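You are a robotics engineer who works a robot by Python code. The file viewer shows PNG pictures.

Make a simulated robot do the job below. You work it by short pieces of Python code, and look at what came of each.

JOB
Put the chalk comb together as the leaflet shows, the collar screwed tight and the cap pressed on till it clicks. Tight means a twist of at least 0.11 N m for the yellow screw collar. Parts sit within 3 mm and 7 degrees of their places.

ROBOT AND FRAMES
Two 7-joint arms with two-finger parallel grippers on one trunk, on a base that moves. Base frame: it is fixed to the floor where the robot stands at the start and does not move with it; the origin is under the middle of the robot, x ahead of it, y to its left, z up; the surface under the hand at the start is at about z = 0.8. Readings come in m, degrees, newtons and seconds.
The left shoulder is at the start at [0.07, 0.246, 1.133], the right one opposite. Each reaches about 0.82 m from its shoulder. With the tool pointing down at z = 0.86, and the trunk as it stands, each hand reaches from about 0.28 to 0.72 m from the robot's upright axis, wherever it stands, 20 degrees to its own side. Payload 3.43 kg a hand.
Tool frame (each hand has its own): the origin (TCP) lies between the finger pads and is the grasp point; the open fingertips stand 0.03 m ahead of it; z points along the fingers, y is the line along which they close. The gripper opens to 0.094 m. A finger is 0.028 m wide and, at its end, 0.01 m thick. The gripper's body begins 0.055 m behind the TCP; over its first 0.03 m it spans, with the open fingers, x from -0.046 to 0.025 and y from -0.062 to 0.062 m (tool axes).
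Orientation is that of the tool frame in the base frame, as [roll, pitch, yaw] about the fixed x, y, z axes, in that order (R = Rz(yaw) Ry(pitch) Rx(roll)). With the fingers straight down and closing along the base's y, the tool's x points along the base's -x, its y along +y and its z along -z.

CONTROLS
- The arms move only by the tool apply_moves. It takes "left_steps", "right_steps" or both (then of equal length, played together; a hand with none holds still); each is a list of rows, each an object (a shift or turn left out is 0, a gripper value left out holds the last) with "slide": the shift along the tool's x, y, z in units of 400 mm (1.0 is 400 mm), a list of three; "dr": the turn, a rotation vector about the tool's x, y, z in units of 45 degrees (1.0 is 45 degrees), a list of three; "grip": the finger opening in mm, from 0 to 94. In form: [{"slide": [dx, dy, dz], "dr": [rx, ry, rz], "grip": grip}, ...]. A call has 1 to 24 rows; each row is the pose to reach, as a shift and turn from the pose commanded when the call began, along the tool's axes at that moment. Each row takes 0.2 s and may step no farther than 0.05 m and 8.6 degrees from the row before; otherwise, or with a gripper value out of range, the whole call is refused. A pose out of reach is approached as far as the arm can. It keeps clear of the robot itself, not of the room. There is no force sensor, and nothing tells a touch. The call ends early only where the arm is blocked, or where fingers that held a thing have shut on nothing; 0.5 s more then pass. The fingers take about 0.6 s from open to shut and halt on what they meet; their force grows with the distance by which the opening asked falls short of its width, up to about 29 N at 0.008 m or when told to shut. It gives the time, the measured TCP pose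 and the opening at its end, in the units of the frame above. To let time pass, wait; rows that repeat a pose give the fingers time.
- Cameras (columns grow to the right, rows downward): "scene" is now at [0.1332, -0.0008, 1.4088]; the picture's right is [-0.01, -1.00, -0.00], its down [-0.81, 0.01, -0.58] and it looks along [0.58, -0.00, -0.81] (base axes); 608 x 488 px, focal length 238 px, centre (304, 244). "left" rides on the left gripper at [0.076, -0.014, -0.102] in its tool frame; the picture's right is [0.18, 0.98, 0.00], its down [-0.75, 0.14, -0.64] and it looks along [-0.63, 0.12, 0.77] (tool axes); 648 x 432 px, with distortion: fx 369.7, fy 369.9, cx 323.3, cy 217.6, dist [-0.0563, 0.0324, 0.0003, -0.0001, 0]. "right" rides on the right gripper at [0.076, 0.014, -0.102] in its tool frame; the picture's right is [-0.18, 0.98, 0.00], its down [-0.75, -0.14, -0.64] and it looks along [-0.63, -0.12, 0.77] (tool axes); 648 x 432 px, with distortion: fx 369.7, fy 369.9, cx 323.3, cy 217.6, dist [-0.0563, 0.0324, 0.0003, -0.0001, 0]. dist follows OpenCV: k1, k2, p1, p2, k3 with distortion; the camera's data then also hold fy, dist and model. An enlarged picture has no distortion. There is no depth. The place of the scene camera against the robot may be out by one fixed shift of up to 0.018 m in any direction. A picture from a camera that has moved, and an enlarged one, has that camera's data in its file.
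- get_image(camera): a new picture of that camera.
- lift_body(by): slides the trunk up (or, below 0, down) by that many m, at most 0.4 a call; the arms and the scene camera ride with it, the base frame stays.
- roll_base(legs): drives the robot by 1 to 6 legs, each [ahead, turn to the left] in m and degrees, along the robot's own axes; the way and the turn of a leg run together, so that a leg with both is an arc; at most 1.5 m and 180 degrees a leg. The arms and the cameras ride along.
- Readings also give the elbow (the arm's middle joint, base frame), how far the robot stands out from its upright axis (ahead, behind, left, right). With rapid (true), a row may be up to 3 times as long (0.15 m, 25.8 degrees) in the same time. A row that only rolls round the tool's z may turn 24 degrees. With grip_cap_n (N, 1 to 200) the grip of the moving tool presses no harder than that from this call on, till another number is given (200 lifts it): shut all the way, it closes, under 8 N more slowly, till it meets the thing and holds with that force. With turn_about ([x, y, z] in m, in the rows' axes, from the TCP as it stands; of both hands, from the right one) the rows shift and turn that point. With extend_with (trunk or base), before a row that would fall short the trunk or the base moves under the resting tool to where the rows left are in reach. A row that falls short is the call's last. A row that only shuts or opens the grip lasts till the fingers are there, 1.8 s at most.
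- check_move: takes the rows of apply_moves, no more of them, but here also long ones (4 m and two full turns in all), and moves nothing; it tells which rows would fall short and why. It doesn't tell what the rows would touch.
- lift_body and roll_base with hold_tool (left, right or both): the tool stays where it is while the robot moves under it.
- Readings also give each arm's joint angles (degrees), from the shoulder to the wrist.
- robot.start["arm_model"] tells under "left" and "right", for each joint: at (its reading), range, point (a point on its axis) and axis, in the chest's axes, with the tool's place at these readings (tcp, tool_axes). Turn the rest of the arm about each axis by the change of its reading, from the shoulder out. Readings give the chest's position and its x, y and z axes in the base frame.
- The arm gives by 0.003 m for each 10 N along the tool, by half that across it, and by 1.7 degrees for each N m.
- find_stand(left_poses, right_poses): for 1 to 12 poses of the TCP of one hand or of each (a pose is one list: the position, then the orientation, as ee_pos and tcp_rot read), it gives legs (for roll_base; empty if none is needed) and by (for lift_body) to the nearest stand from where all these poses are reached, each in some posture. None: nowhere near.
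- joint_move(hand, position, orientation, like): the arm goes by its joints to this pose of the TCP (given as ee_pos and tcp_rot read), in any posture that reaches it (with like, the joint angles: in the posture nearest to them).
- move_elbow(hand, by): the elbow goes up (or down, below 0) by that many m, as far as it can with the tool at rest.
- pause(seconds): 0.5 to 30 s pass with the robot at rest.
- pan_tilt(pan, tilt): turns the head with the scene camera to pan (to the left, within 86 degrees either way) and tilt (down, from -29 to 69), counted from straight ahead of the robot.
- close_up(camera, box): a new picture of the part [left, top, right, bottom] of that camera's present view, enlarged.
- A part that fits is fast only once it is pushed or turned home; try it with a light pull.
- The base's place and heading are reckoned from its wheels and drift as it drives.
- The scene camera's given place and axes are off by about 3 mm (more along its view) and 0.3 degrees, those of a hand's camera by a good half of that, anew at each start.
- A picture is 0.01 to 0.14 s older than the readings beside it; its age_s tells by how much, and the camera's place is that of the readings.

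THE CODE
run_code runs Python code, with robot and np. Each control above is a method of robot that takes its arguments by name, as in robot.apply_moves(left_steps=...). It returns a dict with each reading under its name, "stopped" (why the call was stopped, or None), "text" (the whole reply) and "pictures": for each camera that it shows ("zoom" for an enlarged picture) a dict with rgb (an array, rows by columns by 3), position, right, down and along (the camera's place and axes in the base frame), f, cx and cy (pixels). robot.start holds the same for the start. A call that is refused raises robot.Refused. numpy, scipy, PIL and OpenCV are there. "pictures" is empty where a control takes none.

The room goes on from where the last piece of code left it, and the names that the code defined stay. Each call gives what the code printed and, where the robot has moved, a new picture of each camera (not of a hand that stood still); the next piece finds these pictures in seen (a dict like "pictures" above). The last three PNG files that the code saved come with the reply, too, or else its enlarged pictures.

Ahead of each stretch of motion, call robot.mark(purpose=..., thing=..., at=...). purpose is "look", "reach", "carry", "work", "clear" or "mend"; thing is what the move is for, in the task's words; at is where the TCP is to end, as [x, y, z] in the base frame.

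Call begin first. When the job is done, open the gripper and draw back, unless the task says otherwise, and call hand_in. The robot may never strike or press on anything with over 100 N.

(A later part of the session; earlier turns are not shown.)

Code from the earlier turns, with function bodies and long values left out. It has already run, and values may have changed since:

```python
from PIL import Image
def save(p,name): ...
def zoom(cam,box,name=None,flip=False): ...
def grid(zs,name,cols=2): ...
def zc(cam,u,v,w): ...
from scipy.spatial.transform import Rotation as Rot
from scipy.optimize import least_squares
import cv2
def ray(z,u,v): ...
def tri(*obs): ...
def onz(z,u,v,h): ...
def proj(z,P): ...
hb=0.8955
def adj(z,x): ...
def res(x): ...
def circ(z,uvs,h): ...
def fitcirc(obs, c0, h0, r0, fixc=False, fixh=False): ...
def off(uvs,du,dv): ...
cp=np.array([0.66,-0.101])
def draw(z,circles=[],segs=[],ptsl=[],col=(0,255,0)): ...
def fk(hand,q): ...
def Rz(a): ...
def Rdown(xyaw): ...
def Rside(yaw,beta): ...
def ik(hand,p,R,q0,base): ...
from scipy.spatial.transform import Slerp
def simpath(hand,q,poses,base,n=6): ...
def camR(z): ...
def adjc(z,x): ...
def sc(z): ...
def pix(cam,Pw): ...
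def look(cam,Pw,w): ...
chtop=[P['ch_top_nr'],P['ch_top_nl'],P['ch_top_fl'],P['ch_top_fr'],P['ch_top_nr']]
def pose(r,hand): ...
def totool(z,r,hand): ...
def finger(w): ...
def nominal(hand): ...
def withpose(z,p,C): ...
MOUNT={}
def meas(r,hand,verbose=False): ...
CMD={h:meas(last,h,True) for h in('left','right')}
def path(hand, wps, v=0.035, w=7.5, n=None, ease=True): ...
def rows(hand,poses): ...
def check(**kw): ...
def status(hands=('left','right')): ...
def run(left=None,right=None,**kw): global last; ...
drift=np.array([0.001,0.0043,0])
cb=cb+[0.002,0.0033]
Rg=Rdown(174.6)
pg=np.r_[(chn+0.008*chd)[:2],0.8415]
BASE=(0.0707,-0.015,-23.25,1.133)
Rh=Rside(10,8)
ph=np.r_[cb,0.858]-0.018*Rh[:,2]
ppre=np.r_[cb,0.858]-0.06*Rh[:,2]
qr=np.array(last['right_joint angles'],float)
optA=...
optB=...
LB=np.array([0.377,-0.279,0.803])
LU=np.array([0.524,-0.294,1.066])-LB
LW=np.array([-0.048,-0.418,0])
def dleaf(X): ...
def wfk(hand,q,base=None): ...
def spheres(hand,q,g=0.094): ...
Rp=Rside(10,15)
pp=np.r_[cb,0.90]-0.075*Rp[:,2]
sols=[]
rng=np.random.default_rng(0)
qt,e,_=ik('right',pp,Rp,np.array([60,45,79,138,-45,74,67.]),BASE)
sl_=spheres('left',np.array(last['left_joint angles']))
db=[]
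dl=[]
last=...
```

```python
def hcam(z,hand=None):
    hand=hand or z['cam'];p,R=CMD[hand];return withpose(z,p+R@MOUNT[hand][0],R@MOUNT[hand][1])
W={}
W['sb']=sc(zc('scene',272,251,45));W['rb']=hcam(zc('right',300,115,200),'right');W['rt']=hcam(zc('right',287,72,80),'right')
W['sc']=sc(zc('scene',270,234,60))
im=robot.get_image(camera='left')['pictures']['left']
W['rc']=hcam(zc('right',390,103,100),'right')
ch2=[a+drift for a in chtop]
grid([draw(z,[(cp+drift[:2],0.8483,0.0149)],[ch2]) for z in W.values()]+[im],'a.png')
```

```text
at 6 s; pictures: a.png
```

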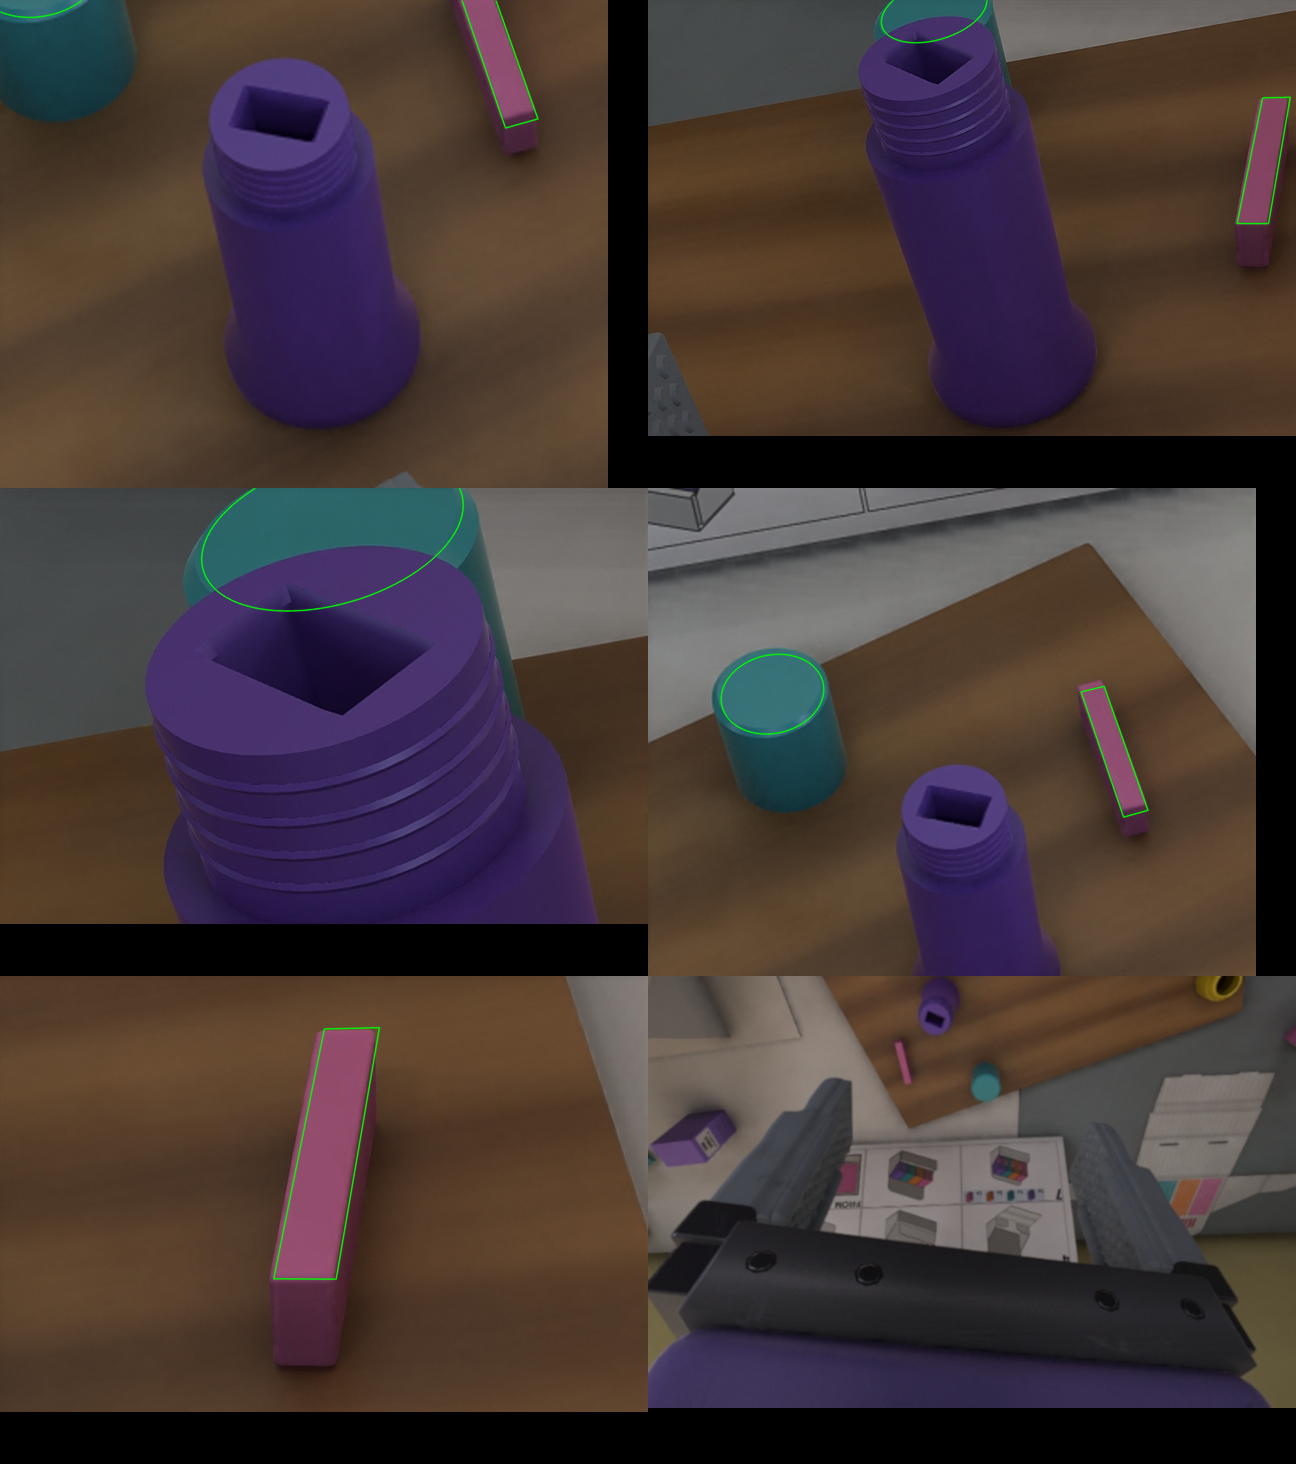

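```python
def slotinfo(Q):
    Q=np.array(Q);d=(Q[1]-Q[0]+Q[2]-Q[3])/2;e=(Q[3]-Q[0]+Q[2]-Q[1])/2
    print(Q.mean(0),round(np.linalg.norm(d)*1e3,1),round(np.degrees(np.arctan2(d[1],d[0])),1),round(np.linalg.norm(e)*1e3,1),round(np.degrees(np.arctan2(e[1],e[0])),1))
a=off([(343,715),(208,658),(289,590),(432,647)],0,488);b=[(314,141),(229,127),(246,85),(331,99)]
slotinfo([onz(W['rt'],*u,hb) for u in a]);slotinfo([onz(W['sb'],*u,hb) for u in b])
slotinfo([tri((W['rt'],*u),(W['sb'],*v))[0] for u,v in zip(a,b)])
print(circ(W['rt'],off([(146,685),(370,546),(483,610),(250,754),(200,608),(400,712)],0,488),hb))
print('foot',circ(W['rb'],off([(1003,427),(929,368),(1096,352),(950,408),(1070,403)],648,0),0.811),circ(W['sb'],[(320,428),(225,345),(420,335),(250,400),(395,395)],0.811))
zl=hcam(zc('left',288,35,100),'left');save(zl,'a.png')
zoom('scene',[270,235,420,365],'b.png')
```

```text
[ 0.5634 -0.1262  0.8955] 15.9 54.4 9.6 -34.1
[ 0.5667 -0.1264  0.8955] 17.1 55.2 10.4 -37.3
[ 0.5668 -0.1258  0.8942] 17.5 52.3 9.6 -38.2
(array([ 0.5641, -0.1258,  0.0131]), np.float64(0.00043845598392666836))
foot (array([ 0.5645, -0.1252,  0.0213]), np.float64(0.0008245354438842986)) (array([ 0.5667, -0.126 ,  0.0209]), np.float64(0.0004636091153102373))
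at 6 s; pictures: a.png, b.png
```

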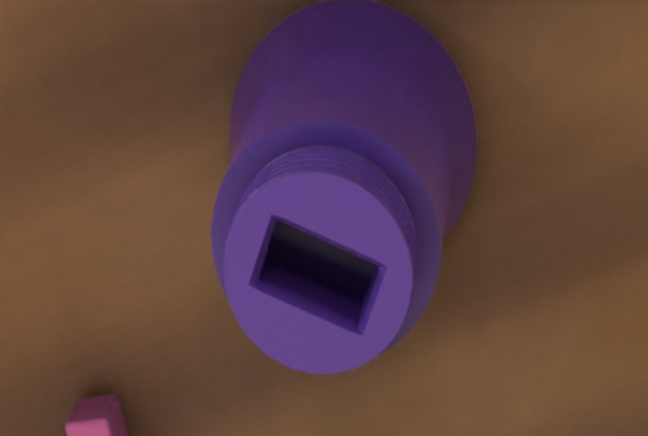

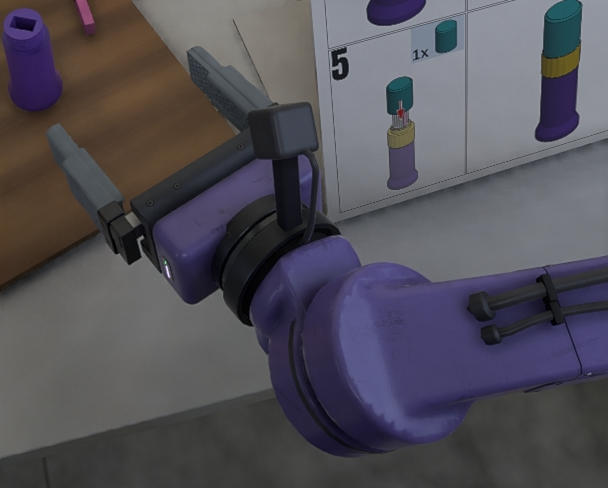

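```python
cb0=cb.copy();cb=np.array([0.565,-0.1258]);ZH=0.857
ph=np.r_[cb,ZH]-0.017*Rh[:,2]
pr=path('right',[(ph-0.045*Rh[:,2]+[0,0,0.004],Rh,70),(ph,Rh,50)],v=0.025)
check(right=pr)
robot.mark(purpose='reach',thing='purple barrel of the chalk comb',at=[float(a) for a in ph])
run(right=pr)
z1=hcam(zoom('right',[150,0,510,242]),'right');z2=look('scene',[*cb,0.86],70)
cs=[(cb,hb,0.0135),(cb,0.88,0.0168)]
grid([draw(z1,cs),draw(z2,cs)],'a.png')
```

```text
every row is in reach
right cmd [ 0.5484 -0.1287  0.8594] err mm [ 3.  -0.   0.2] deg [-0.2 -0.1 -0.3] w 0.0503 q [57.2, 24.2, 78.9, 106.3, -53.4, 65.2, 82.4] elbow [0.2148, -0.4457, 0.9792]
t 8.4 stopped None chest [0.0723, -0.0152, 1.1328]
at 8 s; pictures: scene, right, a.png
```

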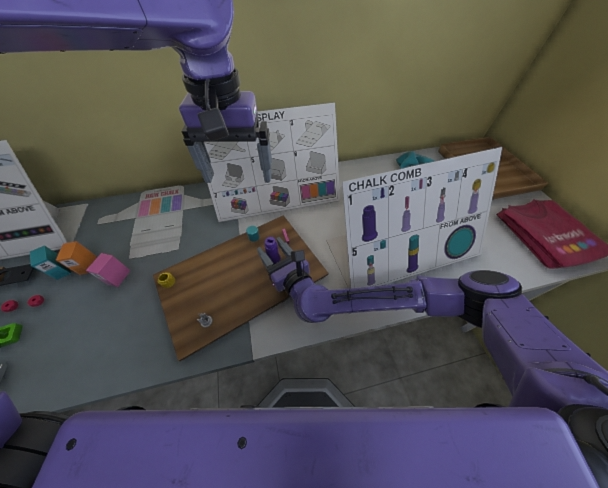

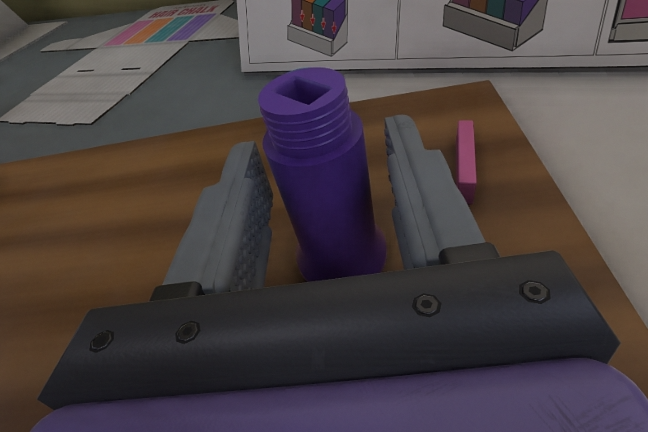

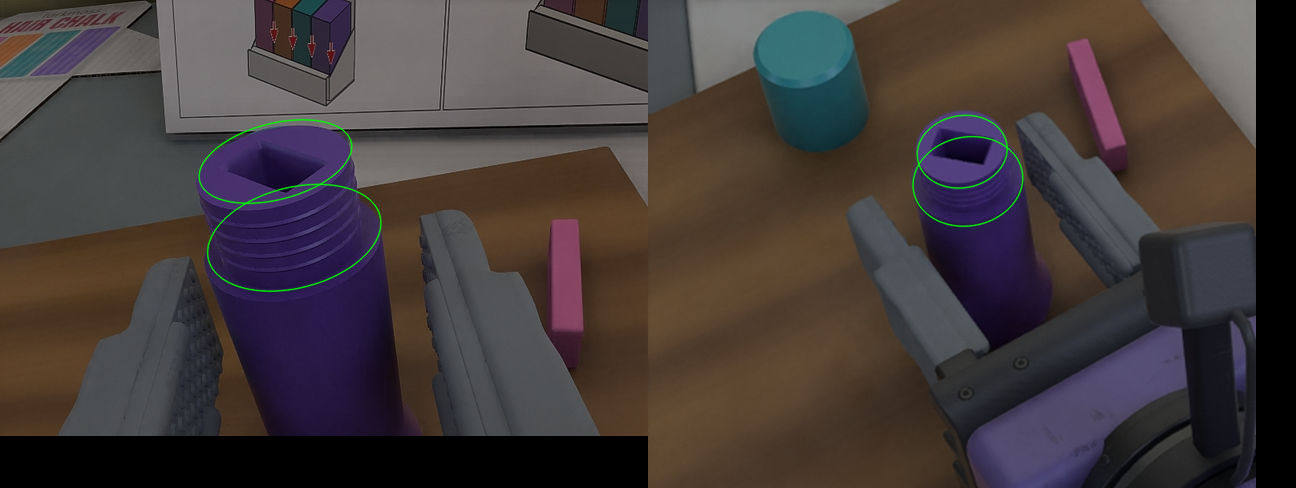

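```python
def fl(p): return [float(a) for a in p]
def here(hand,g=None): return (CMD[hand][0].copy(),CMD[hand][1],g)
run(right=[here('right',0)])
print(last['right_gripper_width'])
assert 0.028<last['right_gripper_width']<0.036
cbn=np.array([0.513,-0.154]);sh=np.r_[cbn-cb,0];p0=CMD['right'][0]
pr=path('right',[(p0+0.1*sh+[0,0,0.005],Rh),(p0+0.9*sh+[0,0,0.005],Rh),(p0+sh,Rh)],n=8)
pl=path('left',[(pg+[0,0,0.05],Rg,36)],n=10)
check(left=pl,right=pr+pr[-1:]*2)
robot.mark(purpose='mend',thing='purple barrel of the chalk comb, back to its place',at=fl(p0+sh))
run(left=pl,right=pr);cb=cbn
z1=hcam(look('left',[0.62,-0.186,0.82],200));z2=hcam(look('right',[0.61,-0.186,0.84],200))
grid([draw(z1,[],[ch2]),draw(z2,[],[ch2])],'a.png')
```

```text
right cmd [ 0.5484 -0.1287  0.8594] err mm [ 3.4  0.1 -0. ] deg [-0.19 -0.1  -0.09] w 0.0325 q [57.3, 24.2, 78.9, 106.2, -53.4, 65.0, 82.6] elbow [0.2148, -0.4457, 0.9792]
t 9.3 stopped None chest [0.0724, -0.0152, 1.1328]
0.0325
every row is in reach
left cmd [ 0.6032 -0.1845  0.8915] err mm [ 0.  -0.1  0.7] deg [ 0.16 -0.09 -0.24] w 0.0361 q [121.9, -1.5, 31.5, 77.8, -16.3, -62.0, 74.8] elbow [0.4622, 0.0591, 1.264]
right cmd [ 0.4964 -0.1569  0.8594] err mm [ 0.2 -0.9 -0.1] deg [-0.17 -0.05 -0.14] w 0.0325 q [55.9, 34.5, 75.9, 117.7, -59.4, 68.2, 82.3] elbow [0.1745, -0.4793, 0.9841]
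t 11.8 stopped None chest [0.0725, -0.0147, 1.1332]
at 12 s; pictures: scene, right, left, a.png
```

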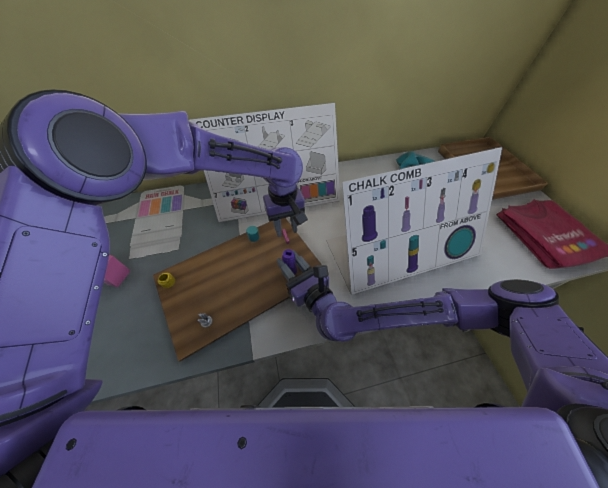

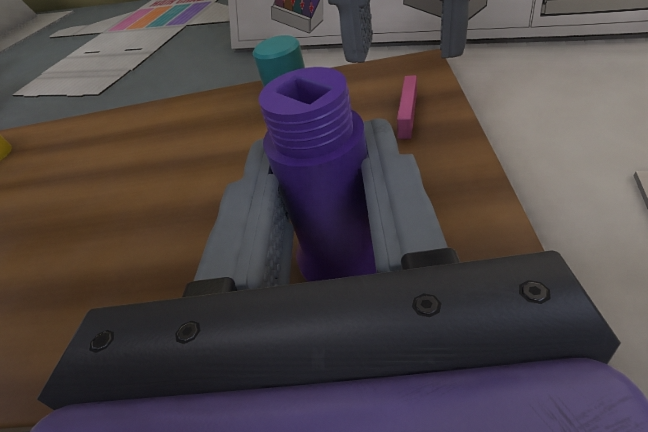

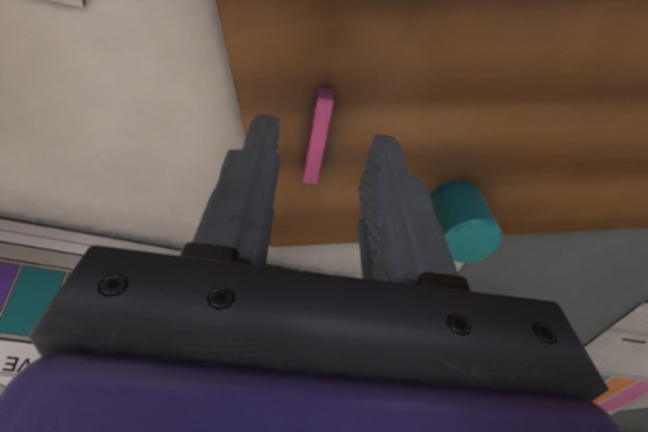

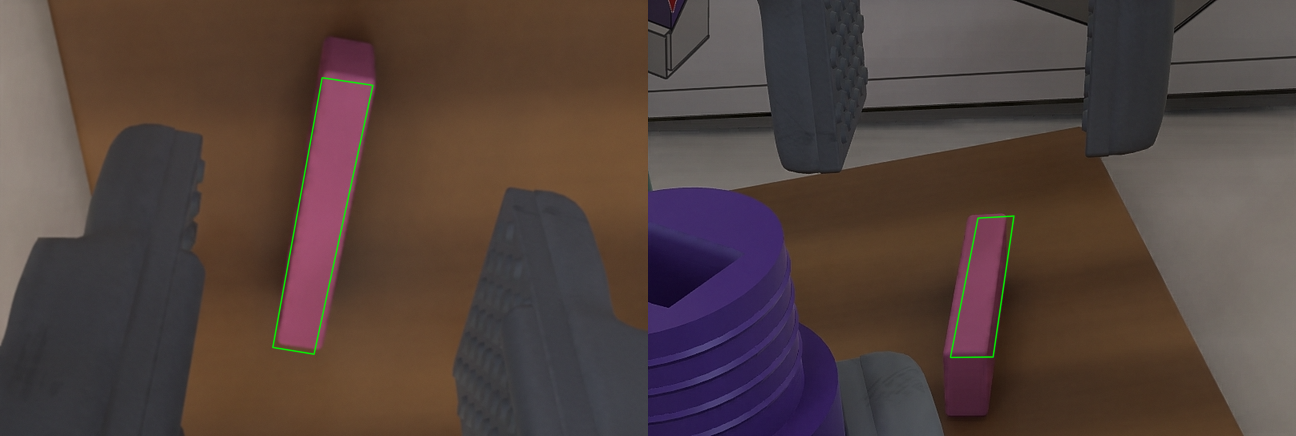

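```python
pg=np.array([pg[0],pg[1]+0.0004,0.842]);Rg=Rdown(174.9)
pl=path('left',[(pg,Rg,22)],v=0.018)
check(left=pl)
robot.mark(purpose='reach',thing='chalk stick',at=fl(pg))
run(left=pl)
if not last['stopped']: run(left=[here('left',0)],grip_cap_n=12)
status(['right'])
z1=hcam(look('left',[0.615,-0.186,0.82],260));z2=hcam(look('right',[0.605,-0.186,0.825],110));z3=look('scene',[0.61,-0.186,0.83],50)
grid([draw(z1,[],[ch2]),draw(z2,[],[ch2]),z3],'a.png')
```

```text
every row is in reach
left cmd [ 0.6032 -0.1841  0.842 ] err mm [-1.2 -0.3  2.8] deg [-0.12  0.16  0.08] w 0.0208 q [116.2, -3.4, 29.1, 75.6, -18.1, -56.7, 73.4] elbow [0.4701, 0.0463, 1.2373]
t 13.3 stopped None chest [0.0724, -0.0148, 1.1332]
left cmd [ 0.6032 -0.1841  0.842 ] err mm [-0.9 -0.4  3. ] deg [-0.1   0.18  0.08] w 0.0071 q [116.2, -3.4, 29.1, 75.5, -18.0, -56.8, 73.4] elbow [0.4701, 0.0463, 1.2373]
t 14.8 stopped None chest [0.0725, -0.0148, 1.1332]
right cmd [ 0.4964 -0.1569  0.8594] err mm [ 0.2 -1.1 -0.1] deg [-0.15 -0.05 -0.1 ] w 0.0325 q [55.9, 34.5, 75.9, 117.7, -59.4, 68.2, 82.3] elbow [0.1745, -0.4793, 0.9841]
t 14.8 stopped None chest [0.0725, -0.0148, 1.1332]
at 15 s; pictures: scene, left, a.png
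```

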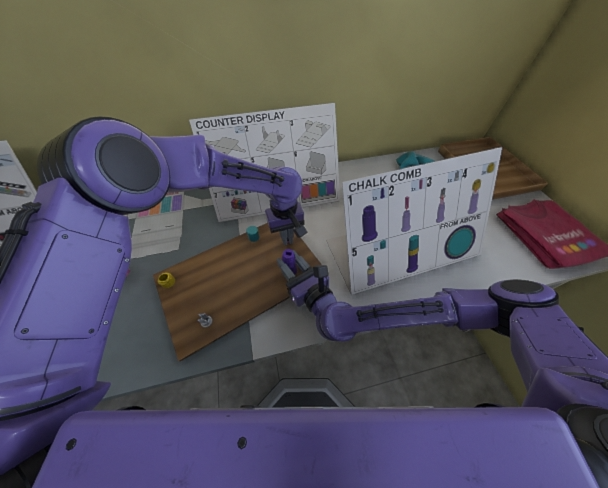

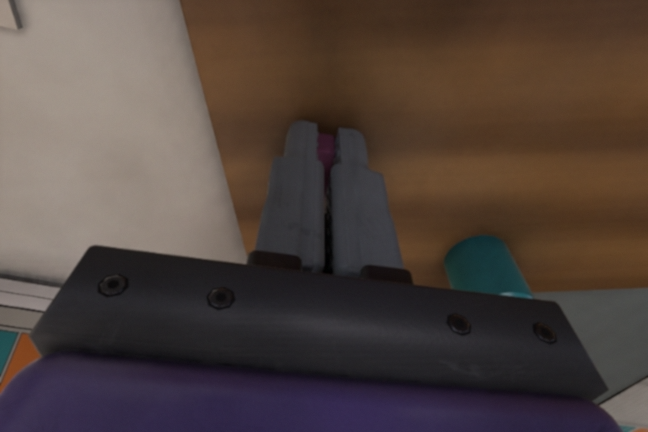

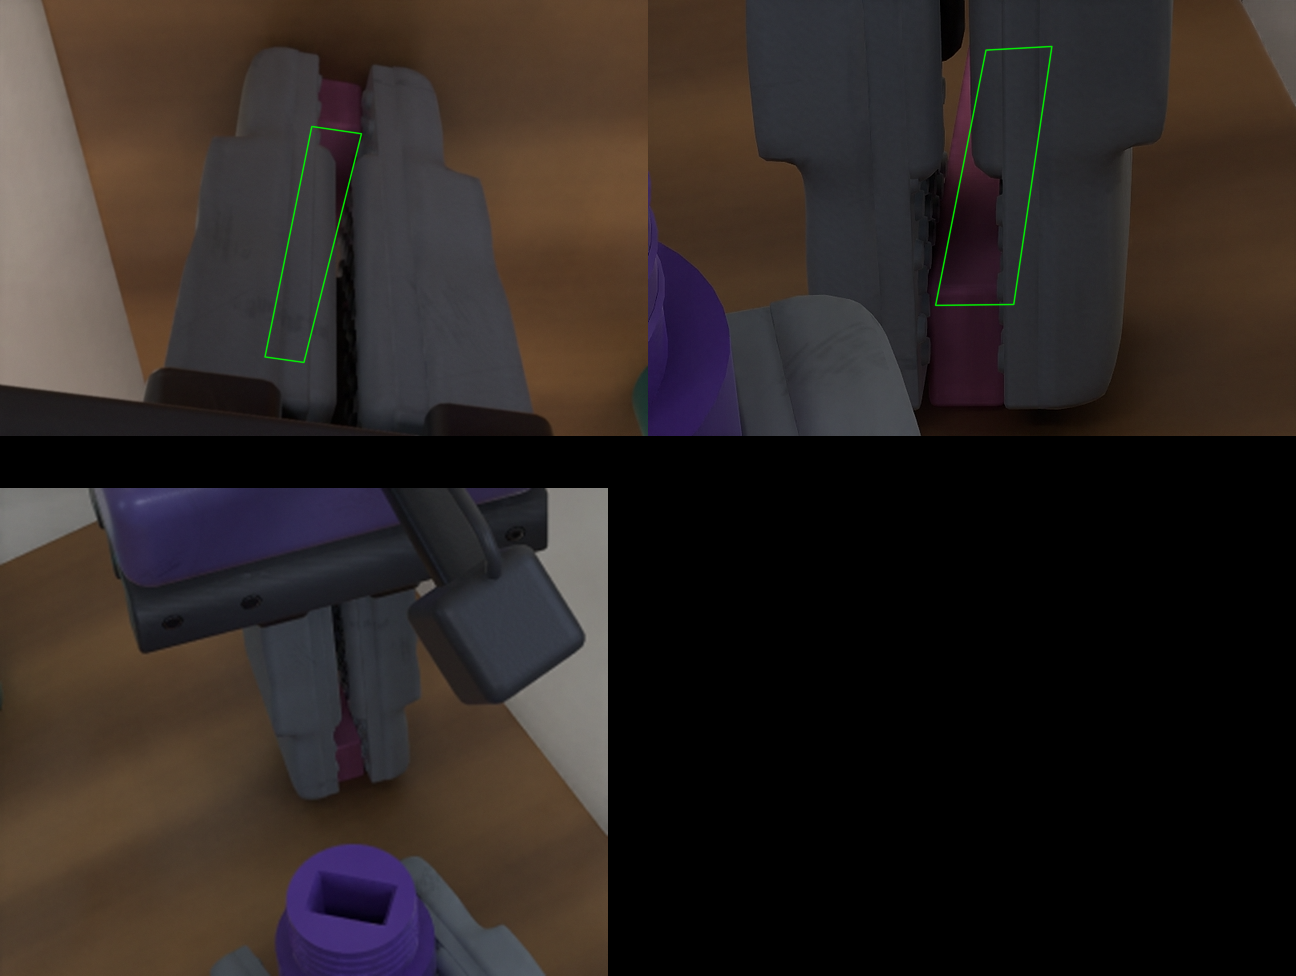

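```python
slotinfo([onz(z3,u,v-488,hb) for u,v in [(386,925),(308,911),(319,872),(397,885)]])
SY=53.5
Rins=Rside(180+SY,0)
pin=np.r_[cb,hb+0.008+0.043]-0.0275*Rins[:,2]
sl=Slerp([0,1],Rot.from_matrix([Rg,Rins]))
pl=path('left',[(pg+[0,0,0.035],sl(0.02).as_matrix()),(np.array([0.592,-0.165,0.945]),sl(0.4).as_matrix()),(pin+[0.008,0.0,0.02],sl(0.92).as_matrix()),(pin,Rins)],v=0.025)
for p,R,g in pl: print(p+R@[-0.043,0,0.0275])
check(left=pl)
robot.mark(purpose='carry',thing='chalk stick',at=fl(pin-[0,0,0.02]))
run(left=pl)
z1=hcam(zoom('right',[200,0,400,134]),'right');z2=look('scene',[*cb,0.92],45)
grid([z1,z2],'a.png')
```

```text
[ 0.5117 -0.1559  0.8955] 16.7 55.0 10.0 -34.6
[ 0.6457 -0.1878  0.8304]
[ 0.6447 -0.1874  0.8509]
[ 0.6407 -0.185   0.864 ]
[ 0.6353 -0.1813  0.8758]
[ 0.6289 -0.1769  0.8858]
[ 0.6216 -0.1725  0.8935]
[ 0.6139 -0.1688  0.8984]
[ 0.6049 -0.1654  0.9014]
[ 0.5939 -0.1613  0.9046]
[ 0.5814 -0.157   0.9078]
[ 0.5681 -0.1532  0.9111]
[ 0.5544 -0.1504  0.9143]
[ 0.5412 -0.1491  0.9173]
[ 0.5288 -0.1499  0.9199]
[ 0.5178 -0.1527  0.9128]
[ 0.513  -0.154   0.9035]
every row is in reach
left cmd [ 0.5294 -0.1319  0.9465] err mm [ 0.7 -0.9 -0.2] deg [ 0.11 -0.28 -0.18] w 0.0071 q [95.0, 44.6, 52.4, 91.7, 43.2, -75.8, 72.7] elbow [0.5135, 0.2682, 1.1363]
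t 18.5 stopped None chest [0.0725, -0.0146, 1.1333]
at 19 s; pictures: scene, left, a.png
```

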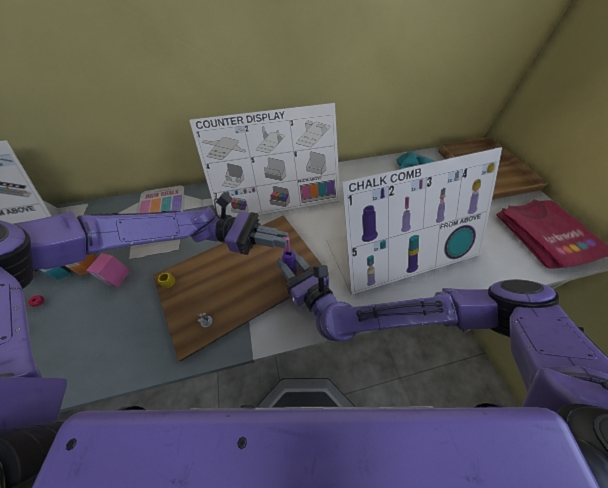

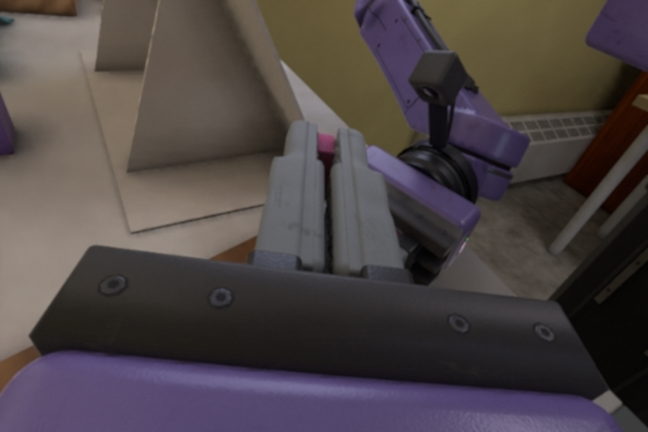

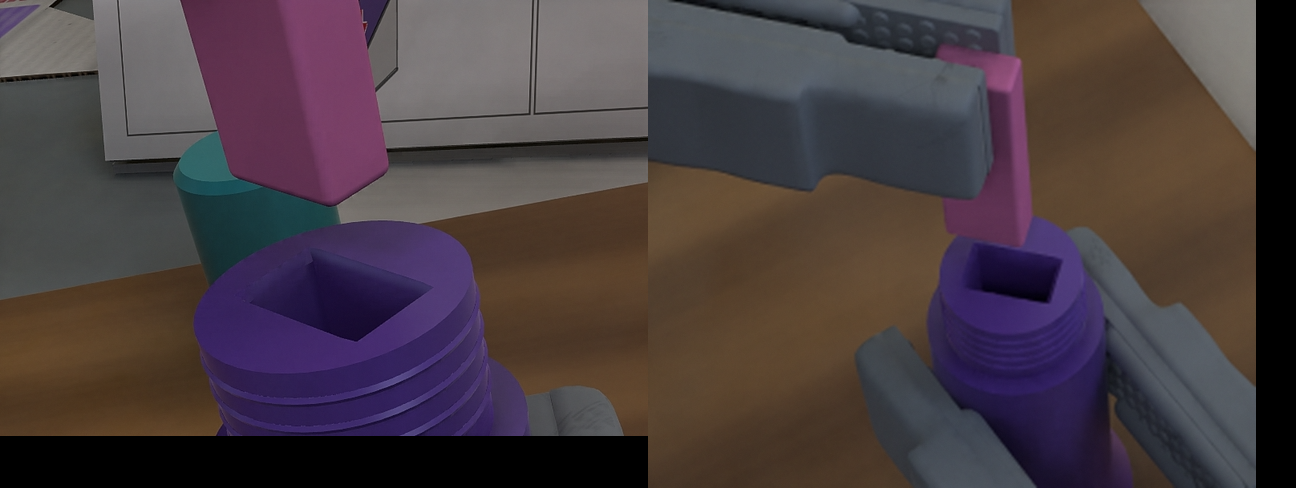

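```python
def up(im,k=2): return cv2.resize(im,None,fx=k,fy=k,interpolation=cv2.INTER_CUBIC)
def bright(im,g=0.6): return (255*(im/255.)**g).astype(np.uint8)
from scipy.ndimage import map_coordinates,gaussian_filter
def snap(z,uv,nrm,rad=6,sig=1.0):
    im=z.setdefault('_f',gaussian_filter(z['rgb'].astype(float),(sig,sig,0)))
    s=np.arange(-rad,rad+.01,0.25);pts=np.array(uv)[None]+s[:,None]*np.array(nrm)[None]
    val=np.stack([map_coordinates(im[...,c],[pts[:,1],pts[:,0]],order=1,mode='nearest') for c in range(3)],1)
    g=gaussian_filter(np.linalg.norm(np.gradient(val,axis=0),axis=1),2);i=g.argmax();return pts[i],g[i]*4
def snapcurve(z,Q3,rad=6):
    q=proj(z,Q3);t=np.gradient(q,axis=0);t/=np.linalg.norm(t,axis=1)[:,None];n=np.stack([-t[:,1],t[:,0]],1)
    o=[snap(z,a,b,rad) for a,b in zip(q,n)]
    return np.array([a for a,b in o]),n,np.array([b for a,b in o])
def ring(c,h,r,n=60,a0=0,a1=360):
    t=np.radians(np.linspace(a0,a1,n));return np.stack([c[0]+r*np.cos(t),c[1]+r*np.sin(t),h+0*t],1)
def shifted(z,d):
    z=dict(z);z['position']=z['position']+d;return z
def anchor(z,Q3,d0,rad=5,depth=True):
    d=np.array(d0,float)
    for it in range(3):
        e,n,g=snapcurve(shifted(z,d),Q3,rad)
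        vd=Q3.mean(0)-z['position'];vd/=np.linalg.norm(vd)
        s=least_squares(lambda x:np.r_[((proj(shifted(z,x/1000),Q3)-e)*n).sum(1),(0.01 if depth else 10)*(x@vd)],d*1000,loss='soft_l1',f_scale=0.7);d=s.x/1000
    print('anchor',d*1000,'med px',np.median(np.abs(s.fun)).round(2));return d
c1=circ(z1,[(194,322),(380,221),(474,268),(285,374),(250,255),(420,338)],hb);print(c1)
dR=anchor(z1,ring(cb,hb,0.0135),np.r_[cb-c1[0][:2],0])
dS=anchor(z2,ring(cb,hb,0.0135,40,30,270),np.r_[cb,hb]-onz(z2,1012-648,272,hb),depth=False)
zr=shifted(z1,dR);zs=shifted(z2,dS)
a=[(358,342),(245,297),(313,250),(433,287)];b=[(1050-648,304),(961-648,287),(975-648,243),(1064-648,258)]
slotinfo([onz(zr,*u,hb) for u in a]);slotinfo([onz(zs,*u,hb) for u in b])
for u,v in [((331,207),(1022-648,247)),((230,175),(946-648,233)),((388,170),(1033-648,214))]:
    X,e=tri((zr,*u),(zs,*v));print(Rz(SY).T@(X-[*cb,hb])*1000,e)
def box(c,R,dim):
    h=np.array(dim)/2;E=[]
    for ax in range(3):
        for s1 in(-1,1):
            for s2 in(-1,1):
                v=np.zeros(3);v[(ax+1)%3]=s1;v[(ax+2)%3]=s2;w=v.copy();v[ax]=-1;w[ax]=1
                E.append([c+R@(v*h),c+R@(w*h)])
    return E
B=box(np.r_[cb,hb+0.008+0.025],Rz(SY),[0.0145,0.008,0.05])
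Image.fromarray(up(np.hstack([draw(zr,[(cb,hb,0.0135)],B)[:,130:530],draw(zs,[(cb,hb,0.0135)],B)[:436,220:500]]))).save('a.png')
```

```text
(array([ 0.5109, -0.1544,  0.0136]), np.float64(0.0001647660369666886))
anchor [ 2.4059  0.4247 -0.2569] med px 0.25
anchor [0.7897 1.5947 0.1995] med px 0.24
[ 0.5126 -0.1546  0.8955] 16.4 54.1 9.8 -34.4
[ 0.5128 -0.1542  0.8955] 17.2 54.6 10.3 -36.1
[-2.3656 -0.6312  8.4922] [0.1, 0.1]
[12.1522 -0.5023  8.6389] [0.1, 0.1]
[-2.4251 -8.0043  8.6119] [0.2, 0.2]
at 19 s; pictures: a.png
```

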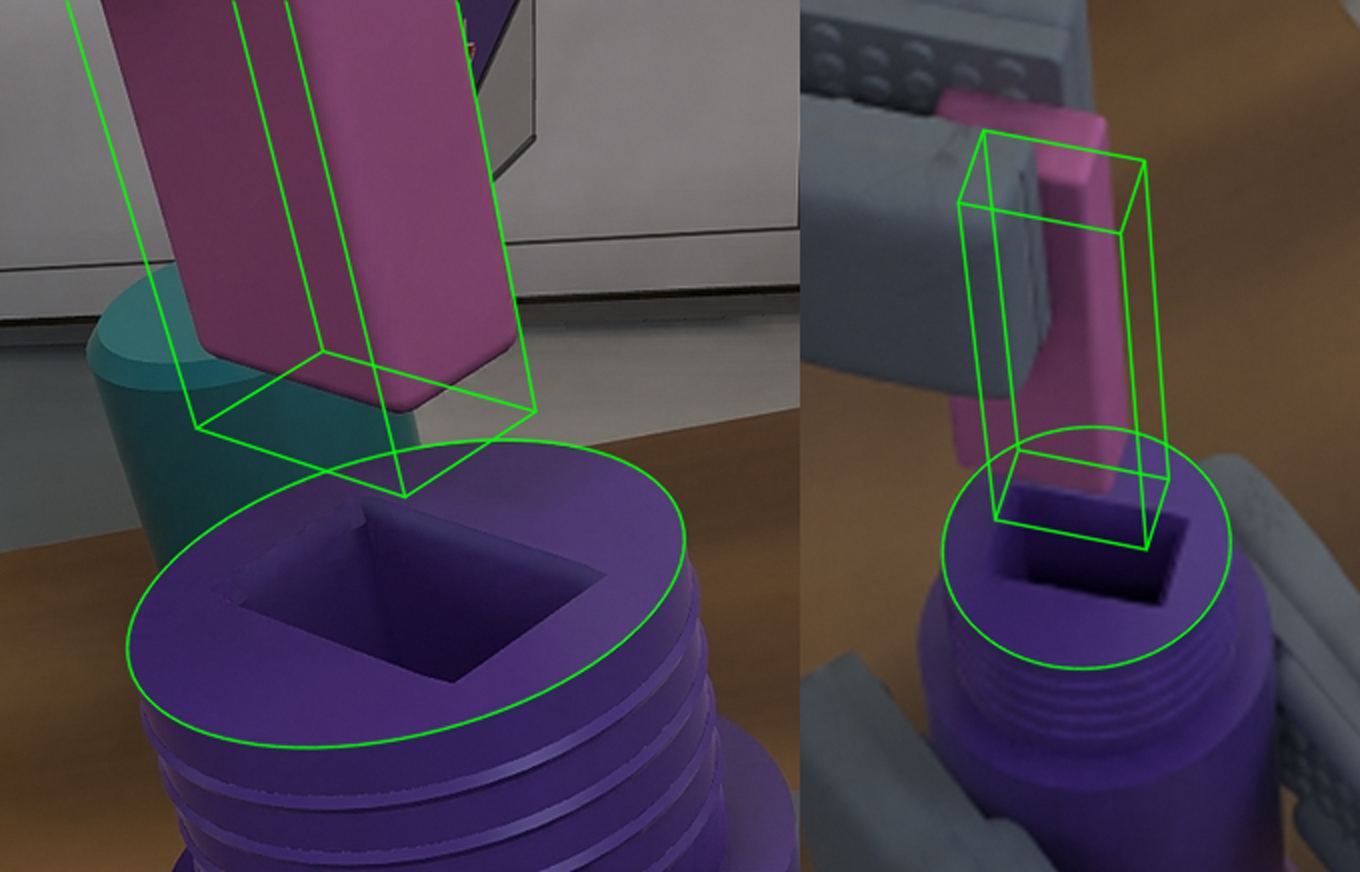

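```python
TOP=np.r_[cb,hb]
def fitbox(zr,zs,c0,yaw0,lo=0.0,bottom=True,rad=6):
    # c0: bottom centre; returns offset in slot frame
    a,b=0.00725,0.0038
    def seg(p,q,n=10): return np.linspace(p,q,n)
    Er=[seg([a,b,lo+0.002],[a,b,lo+0.016]),seg([-a,-b,lo+0.002],[-a,-b,lo+0.016])]
    Es=[seg([-a,-b,lo+0.002],[-a,-b,0.048],16),seg([a,b,lo+0.002],[a,b,lo+0.008],5),seg([a*.7,-b,0.05],[-a*.7,-b,0.05])]
    if bottom:
        Er+=[seg([a*.8,b,0],[-a*.8,b,0]),seg([-a,b*.7,0],[-a,-b*.7,0])];Es+=[seg([a*.8,b,0],[-a*.8,b,0])]
    x=np.r_[(c0-TOP)*1000,0,0,yaw0]
    def T(x,Q): return TOP+x[:3]/1000+Q@(Rz(x[5])@Rot.from_euler('xy',x[3:5],degrees=True).as_matrix()).T
    for it in range(3):
        O=[(z,Q,*snapcurve(z,T(x,Q),rad)[:2]) for z,E in((zr,Er),(zs,Es)) for Q in E]
        s=least_squares(lambda x:np.concatenate([((proj(z,T(x,Q))-e)*n).sum(1) for z,Q,e,n in O]),x,loss='soft_l1',f_scale=0.7);x=s.x
    print('slot frame mm',Rz(54.5).T@x[:3],'tilt',x[3:5],'yaw',x[5],'med',np.median(np.abs(s.fun)))
    R=Rz(x[5])@Rot.from_euler('xy',x[3:5],degrees=True).as_matrix()
    return x,box(TOP+x[:3]/1000+R@[0,0,0.025],R,[2*a,2*b,0.05])
x,B=fitbox(zr,zs,TOP+Rz(SY)@[0.0049,-0.0043,0.0086],54)
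def views(w=45,h=0.92):
    a=shifted(hcam(zoom('right',[200,0,400,134]),'right'),dR);b=shifted(look('scene',[*cb,h],w),dS);return a,b
Rins=Rside(180+54.2,0)
d=np.r_[-x[:2]/1000,-0.0055];p0,R0_=CMD['left']
tgt=p0+d+0.0275*(R0_[:,2]-Rins[:,2])
print(d)
assert np.linalg.norm(d[:2])<0.008
run(left=path('left',[(tgt,Rins)],n=3))
zr,zs=views()
zs=shifted(zs,anchor(zs,ring(cb,hb,0.0135,40,70,260),[0,0,0],depth=False,rad=8))
x,B=fitbox(zr,zs,TOP+[0,0,0.003],54.5,rad=12)
Image.fromarray(up(np.hstack([draw(zr,[(cb,hb,0.0135)],B)[:,130:530],draw(zs,[(cb,hb,0.0135)],B)[:436,220:500]]))).save('a.png')
```

```text
slot frame mm [ 4.8846 -4.5357  8.4227] tilt [-0.7484 -0.6644] yaw 52.65469700201967 med 0.26499900917700553
[-0.0065 -0.0013 -0.0055]
left cmd [ 0.5226 -0.133   0.941 ] err mm [ 2.2 -0.4  0.7] deg [ 0.1  -0.14 -0.16] w 0.0071 q [94.5, 44.9, 52.2, 93.0, 43.1, -74.1, 70.9] elbow [0.5114, 0.2658, 1.1327]
t 19.5 stopped None chest [0.0725, -0.0147, 1.1333]
anchor [ 0.0108 -0.065   0.0128] med px 0.26
slot frame mm [ 0.2907 -0.2896  3.6763] tilt [-0.7073 -0.6101] yaw 53.284330024239445 med 0.27795443831832306
at 19 s; pictures: scene, left, a.png
```

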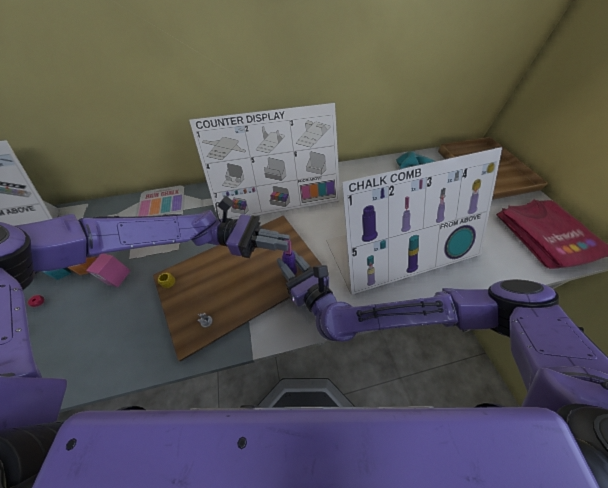

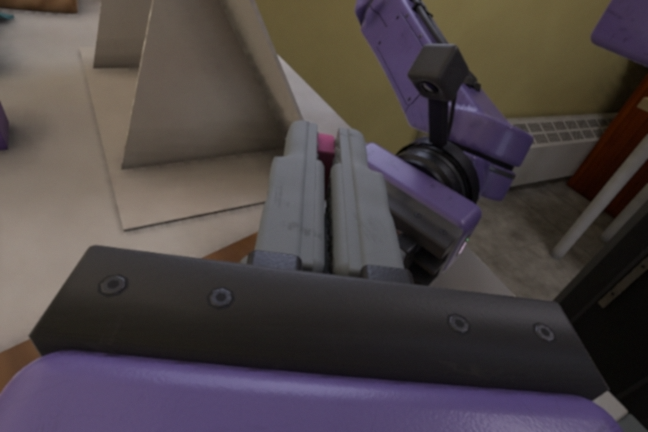

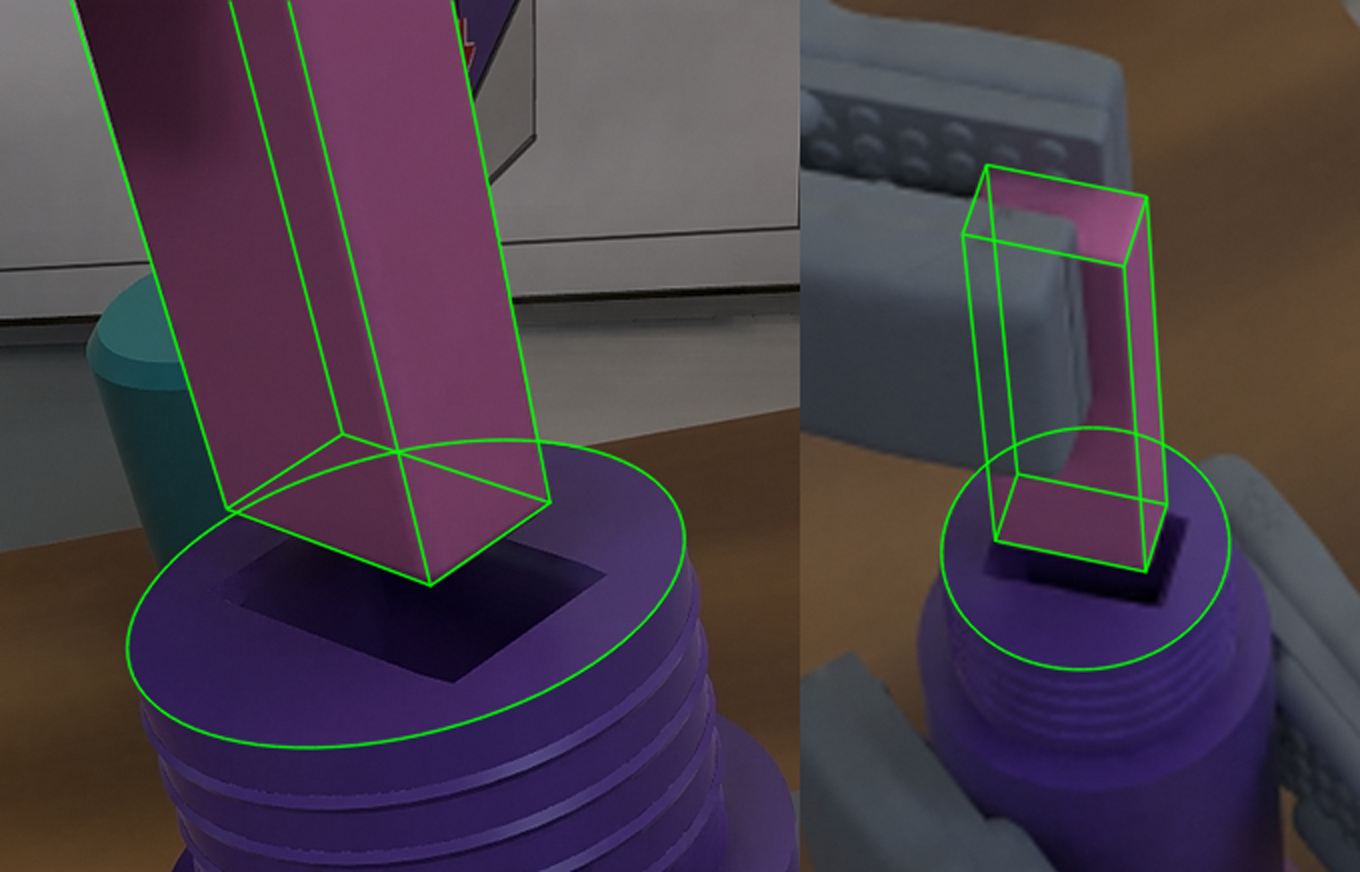

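```python
Rins=Rside(180+55.0,0)
d=np.r_[-x[:2]/1000,-0.003];p0,R0_=CMD['left']
tgt=p0+d+0.0275*(R0_[:,2]-Rins[:,2])
robot.mark(purpose='work',thing='chalk stick into the barrel',at=fl(tgt-[0,0,0.016]))
run(left=[(tgt-[0,0,k],Rins,None) for k in(0,0.003,0.007,0.011,0.014)])
zr,zs=views()
x,B=fitbox(zr,zs,TOP+[0,0,-0.013],54.5,lo=0.015,bottom=False,rad=12)
Image.fromarray(up(np.hstack([draw(zr,[(cb,hb,0.0135)],B)[:,130:530],draw(zs,[(cb,hb,0.0135)],B)[:436,220:500]]))).save('a.png')
```

```text
left cmd [ 0.5218 -0.1329  0.924 ] err mm [ 1.4 -1.1  1.3] deg [ 0.06 -0.19 -0.08] w 0.0071 q [92.3, 44.4, 52.0, 92.2, 43.4, -73.2, 68.3] elbow [0.5128, 0.2646, 1.1236]
t 20.9 stopped None chest [0.0725, -0.0147, 1.1333]
slot frame mm [ -1.1871   1.0405 -13.3176] tilt [ 0.3098 -0.0311] yaw 53.037954511099485 med 0.28001749014471133
at 21 s; pictures: scene, left, a.png
```

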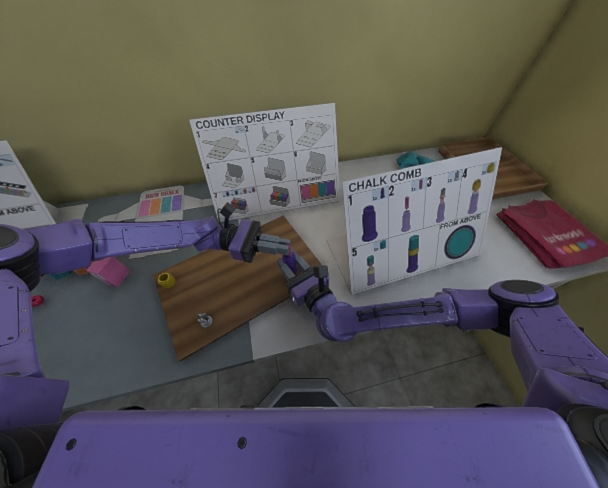

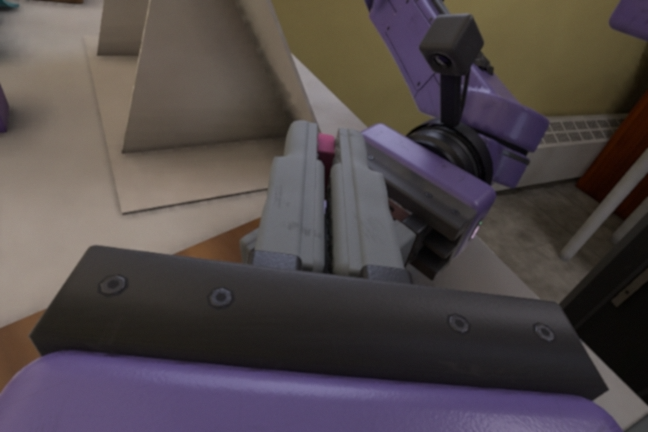

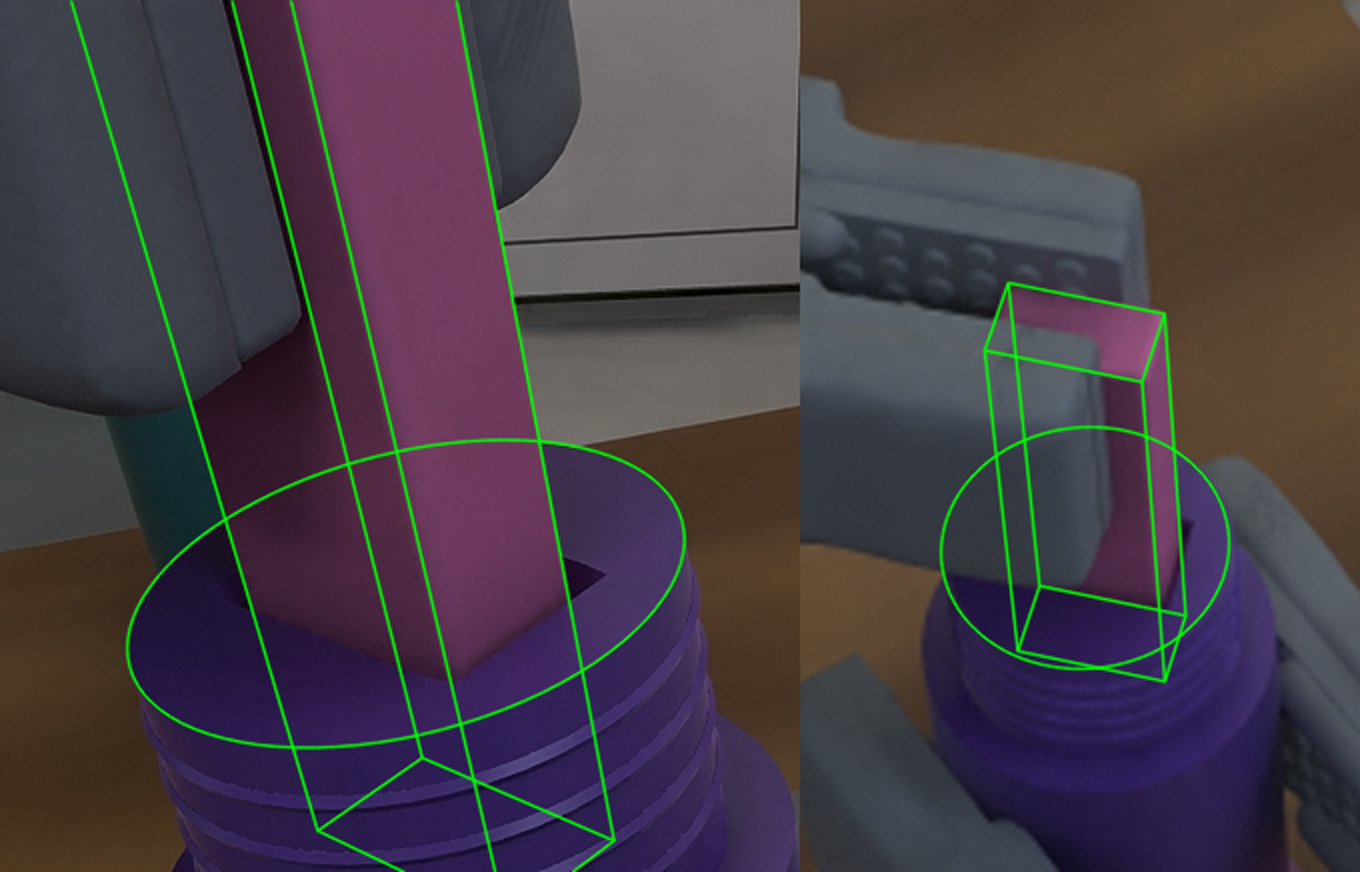

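```python
def vchalk(zg):
    zr,zs=views()
    zs=shifted(zs,anchor(zs,ring(cb,hb,0.0135,40,130,270),[0,0,0],depth=False,rad=8))
    x,B=fitbox(zr,zs,TOP+[0,0,zg],54.5,lo=-zg+0.001,bottom=False,rad=12)
    Image.fromarray(up(np.hstack([draw(zr,[(cb,hb,0.0135)],B)[:,130:530],draw(zs,[(cb,hb,0.0135)],B)[:436,220:500]]))).save('a.png')
    return x
x=vchalk(-0.0133)
p0=CMD['left'][0]
run(left=[(p0+np.r_[-0.5*x[:2]/1000,-k],Rins,None) for k in(0.002,0.004,0.006)])
x=vchalk(-0.017)
```

```text
anchor [ 1.8601 -0.0788  1.1343] med px 3.45
slot frame mm [ -1.0224   0.9017 -10.9663] tilt [0.9087 0.7342] yaw 53.95006800017349 med 0.6879429479043534
left cmd [ 0.5225 -0.1327  0.918 ] err mm [0.6 0.1 3.8] deg [-0.36  0.08 -0.21] w 0.0071 q [91.4, 44.0, 52.3, 91.3, 44.0, -74.1, 68.1] elbow [0.5132, 0.2663, 1.1201]
t 21.9 stopped None chest [0.0721, -0.0144, 1.1334]
anchor [1.3723 0.0061 0.8245] med px 3.31
slot frame mm [ -0.8406   0.4502 -14.0145] tilt [-0.3557  0.4551] yaw 54.15182623143623 med 0.49573164106488554
at 22 s; pictures: scene, left, a.png
```

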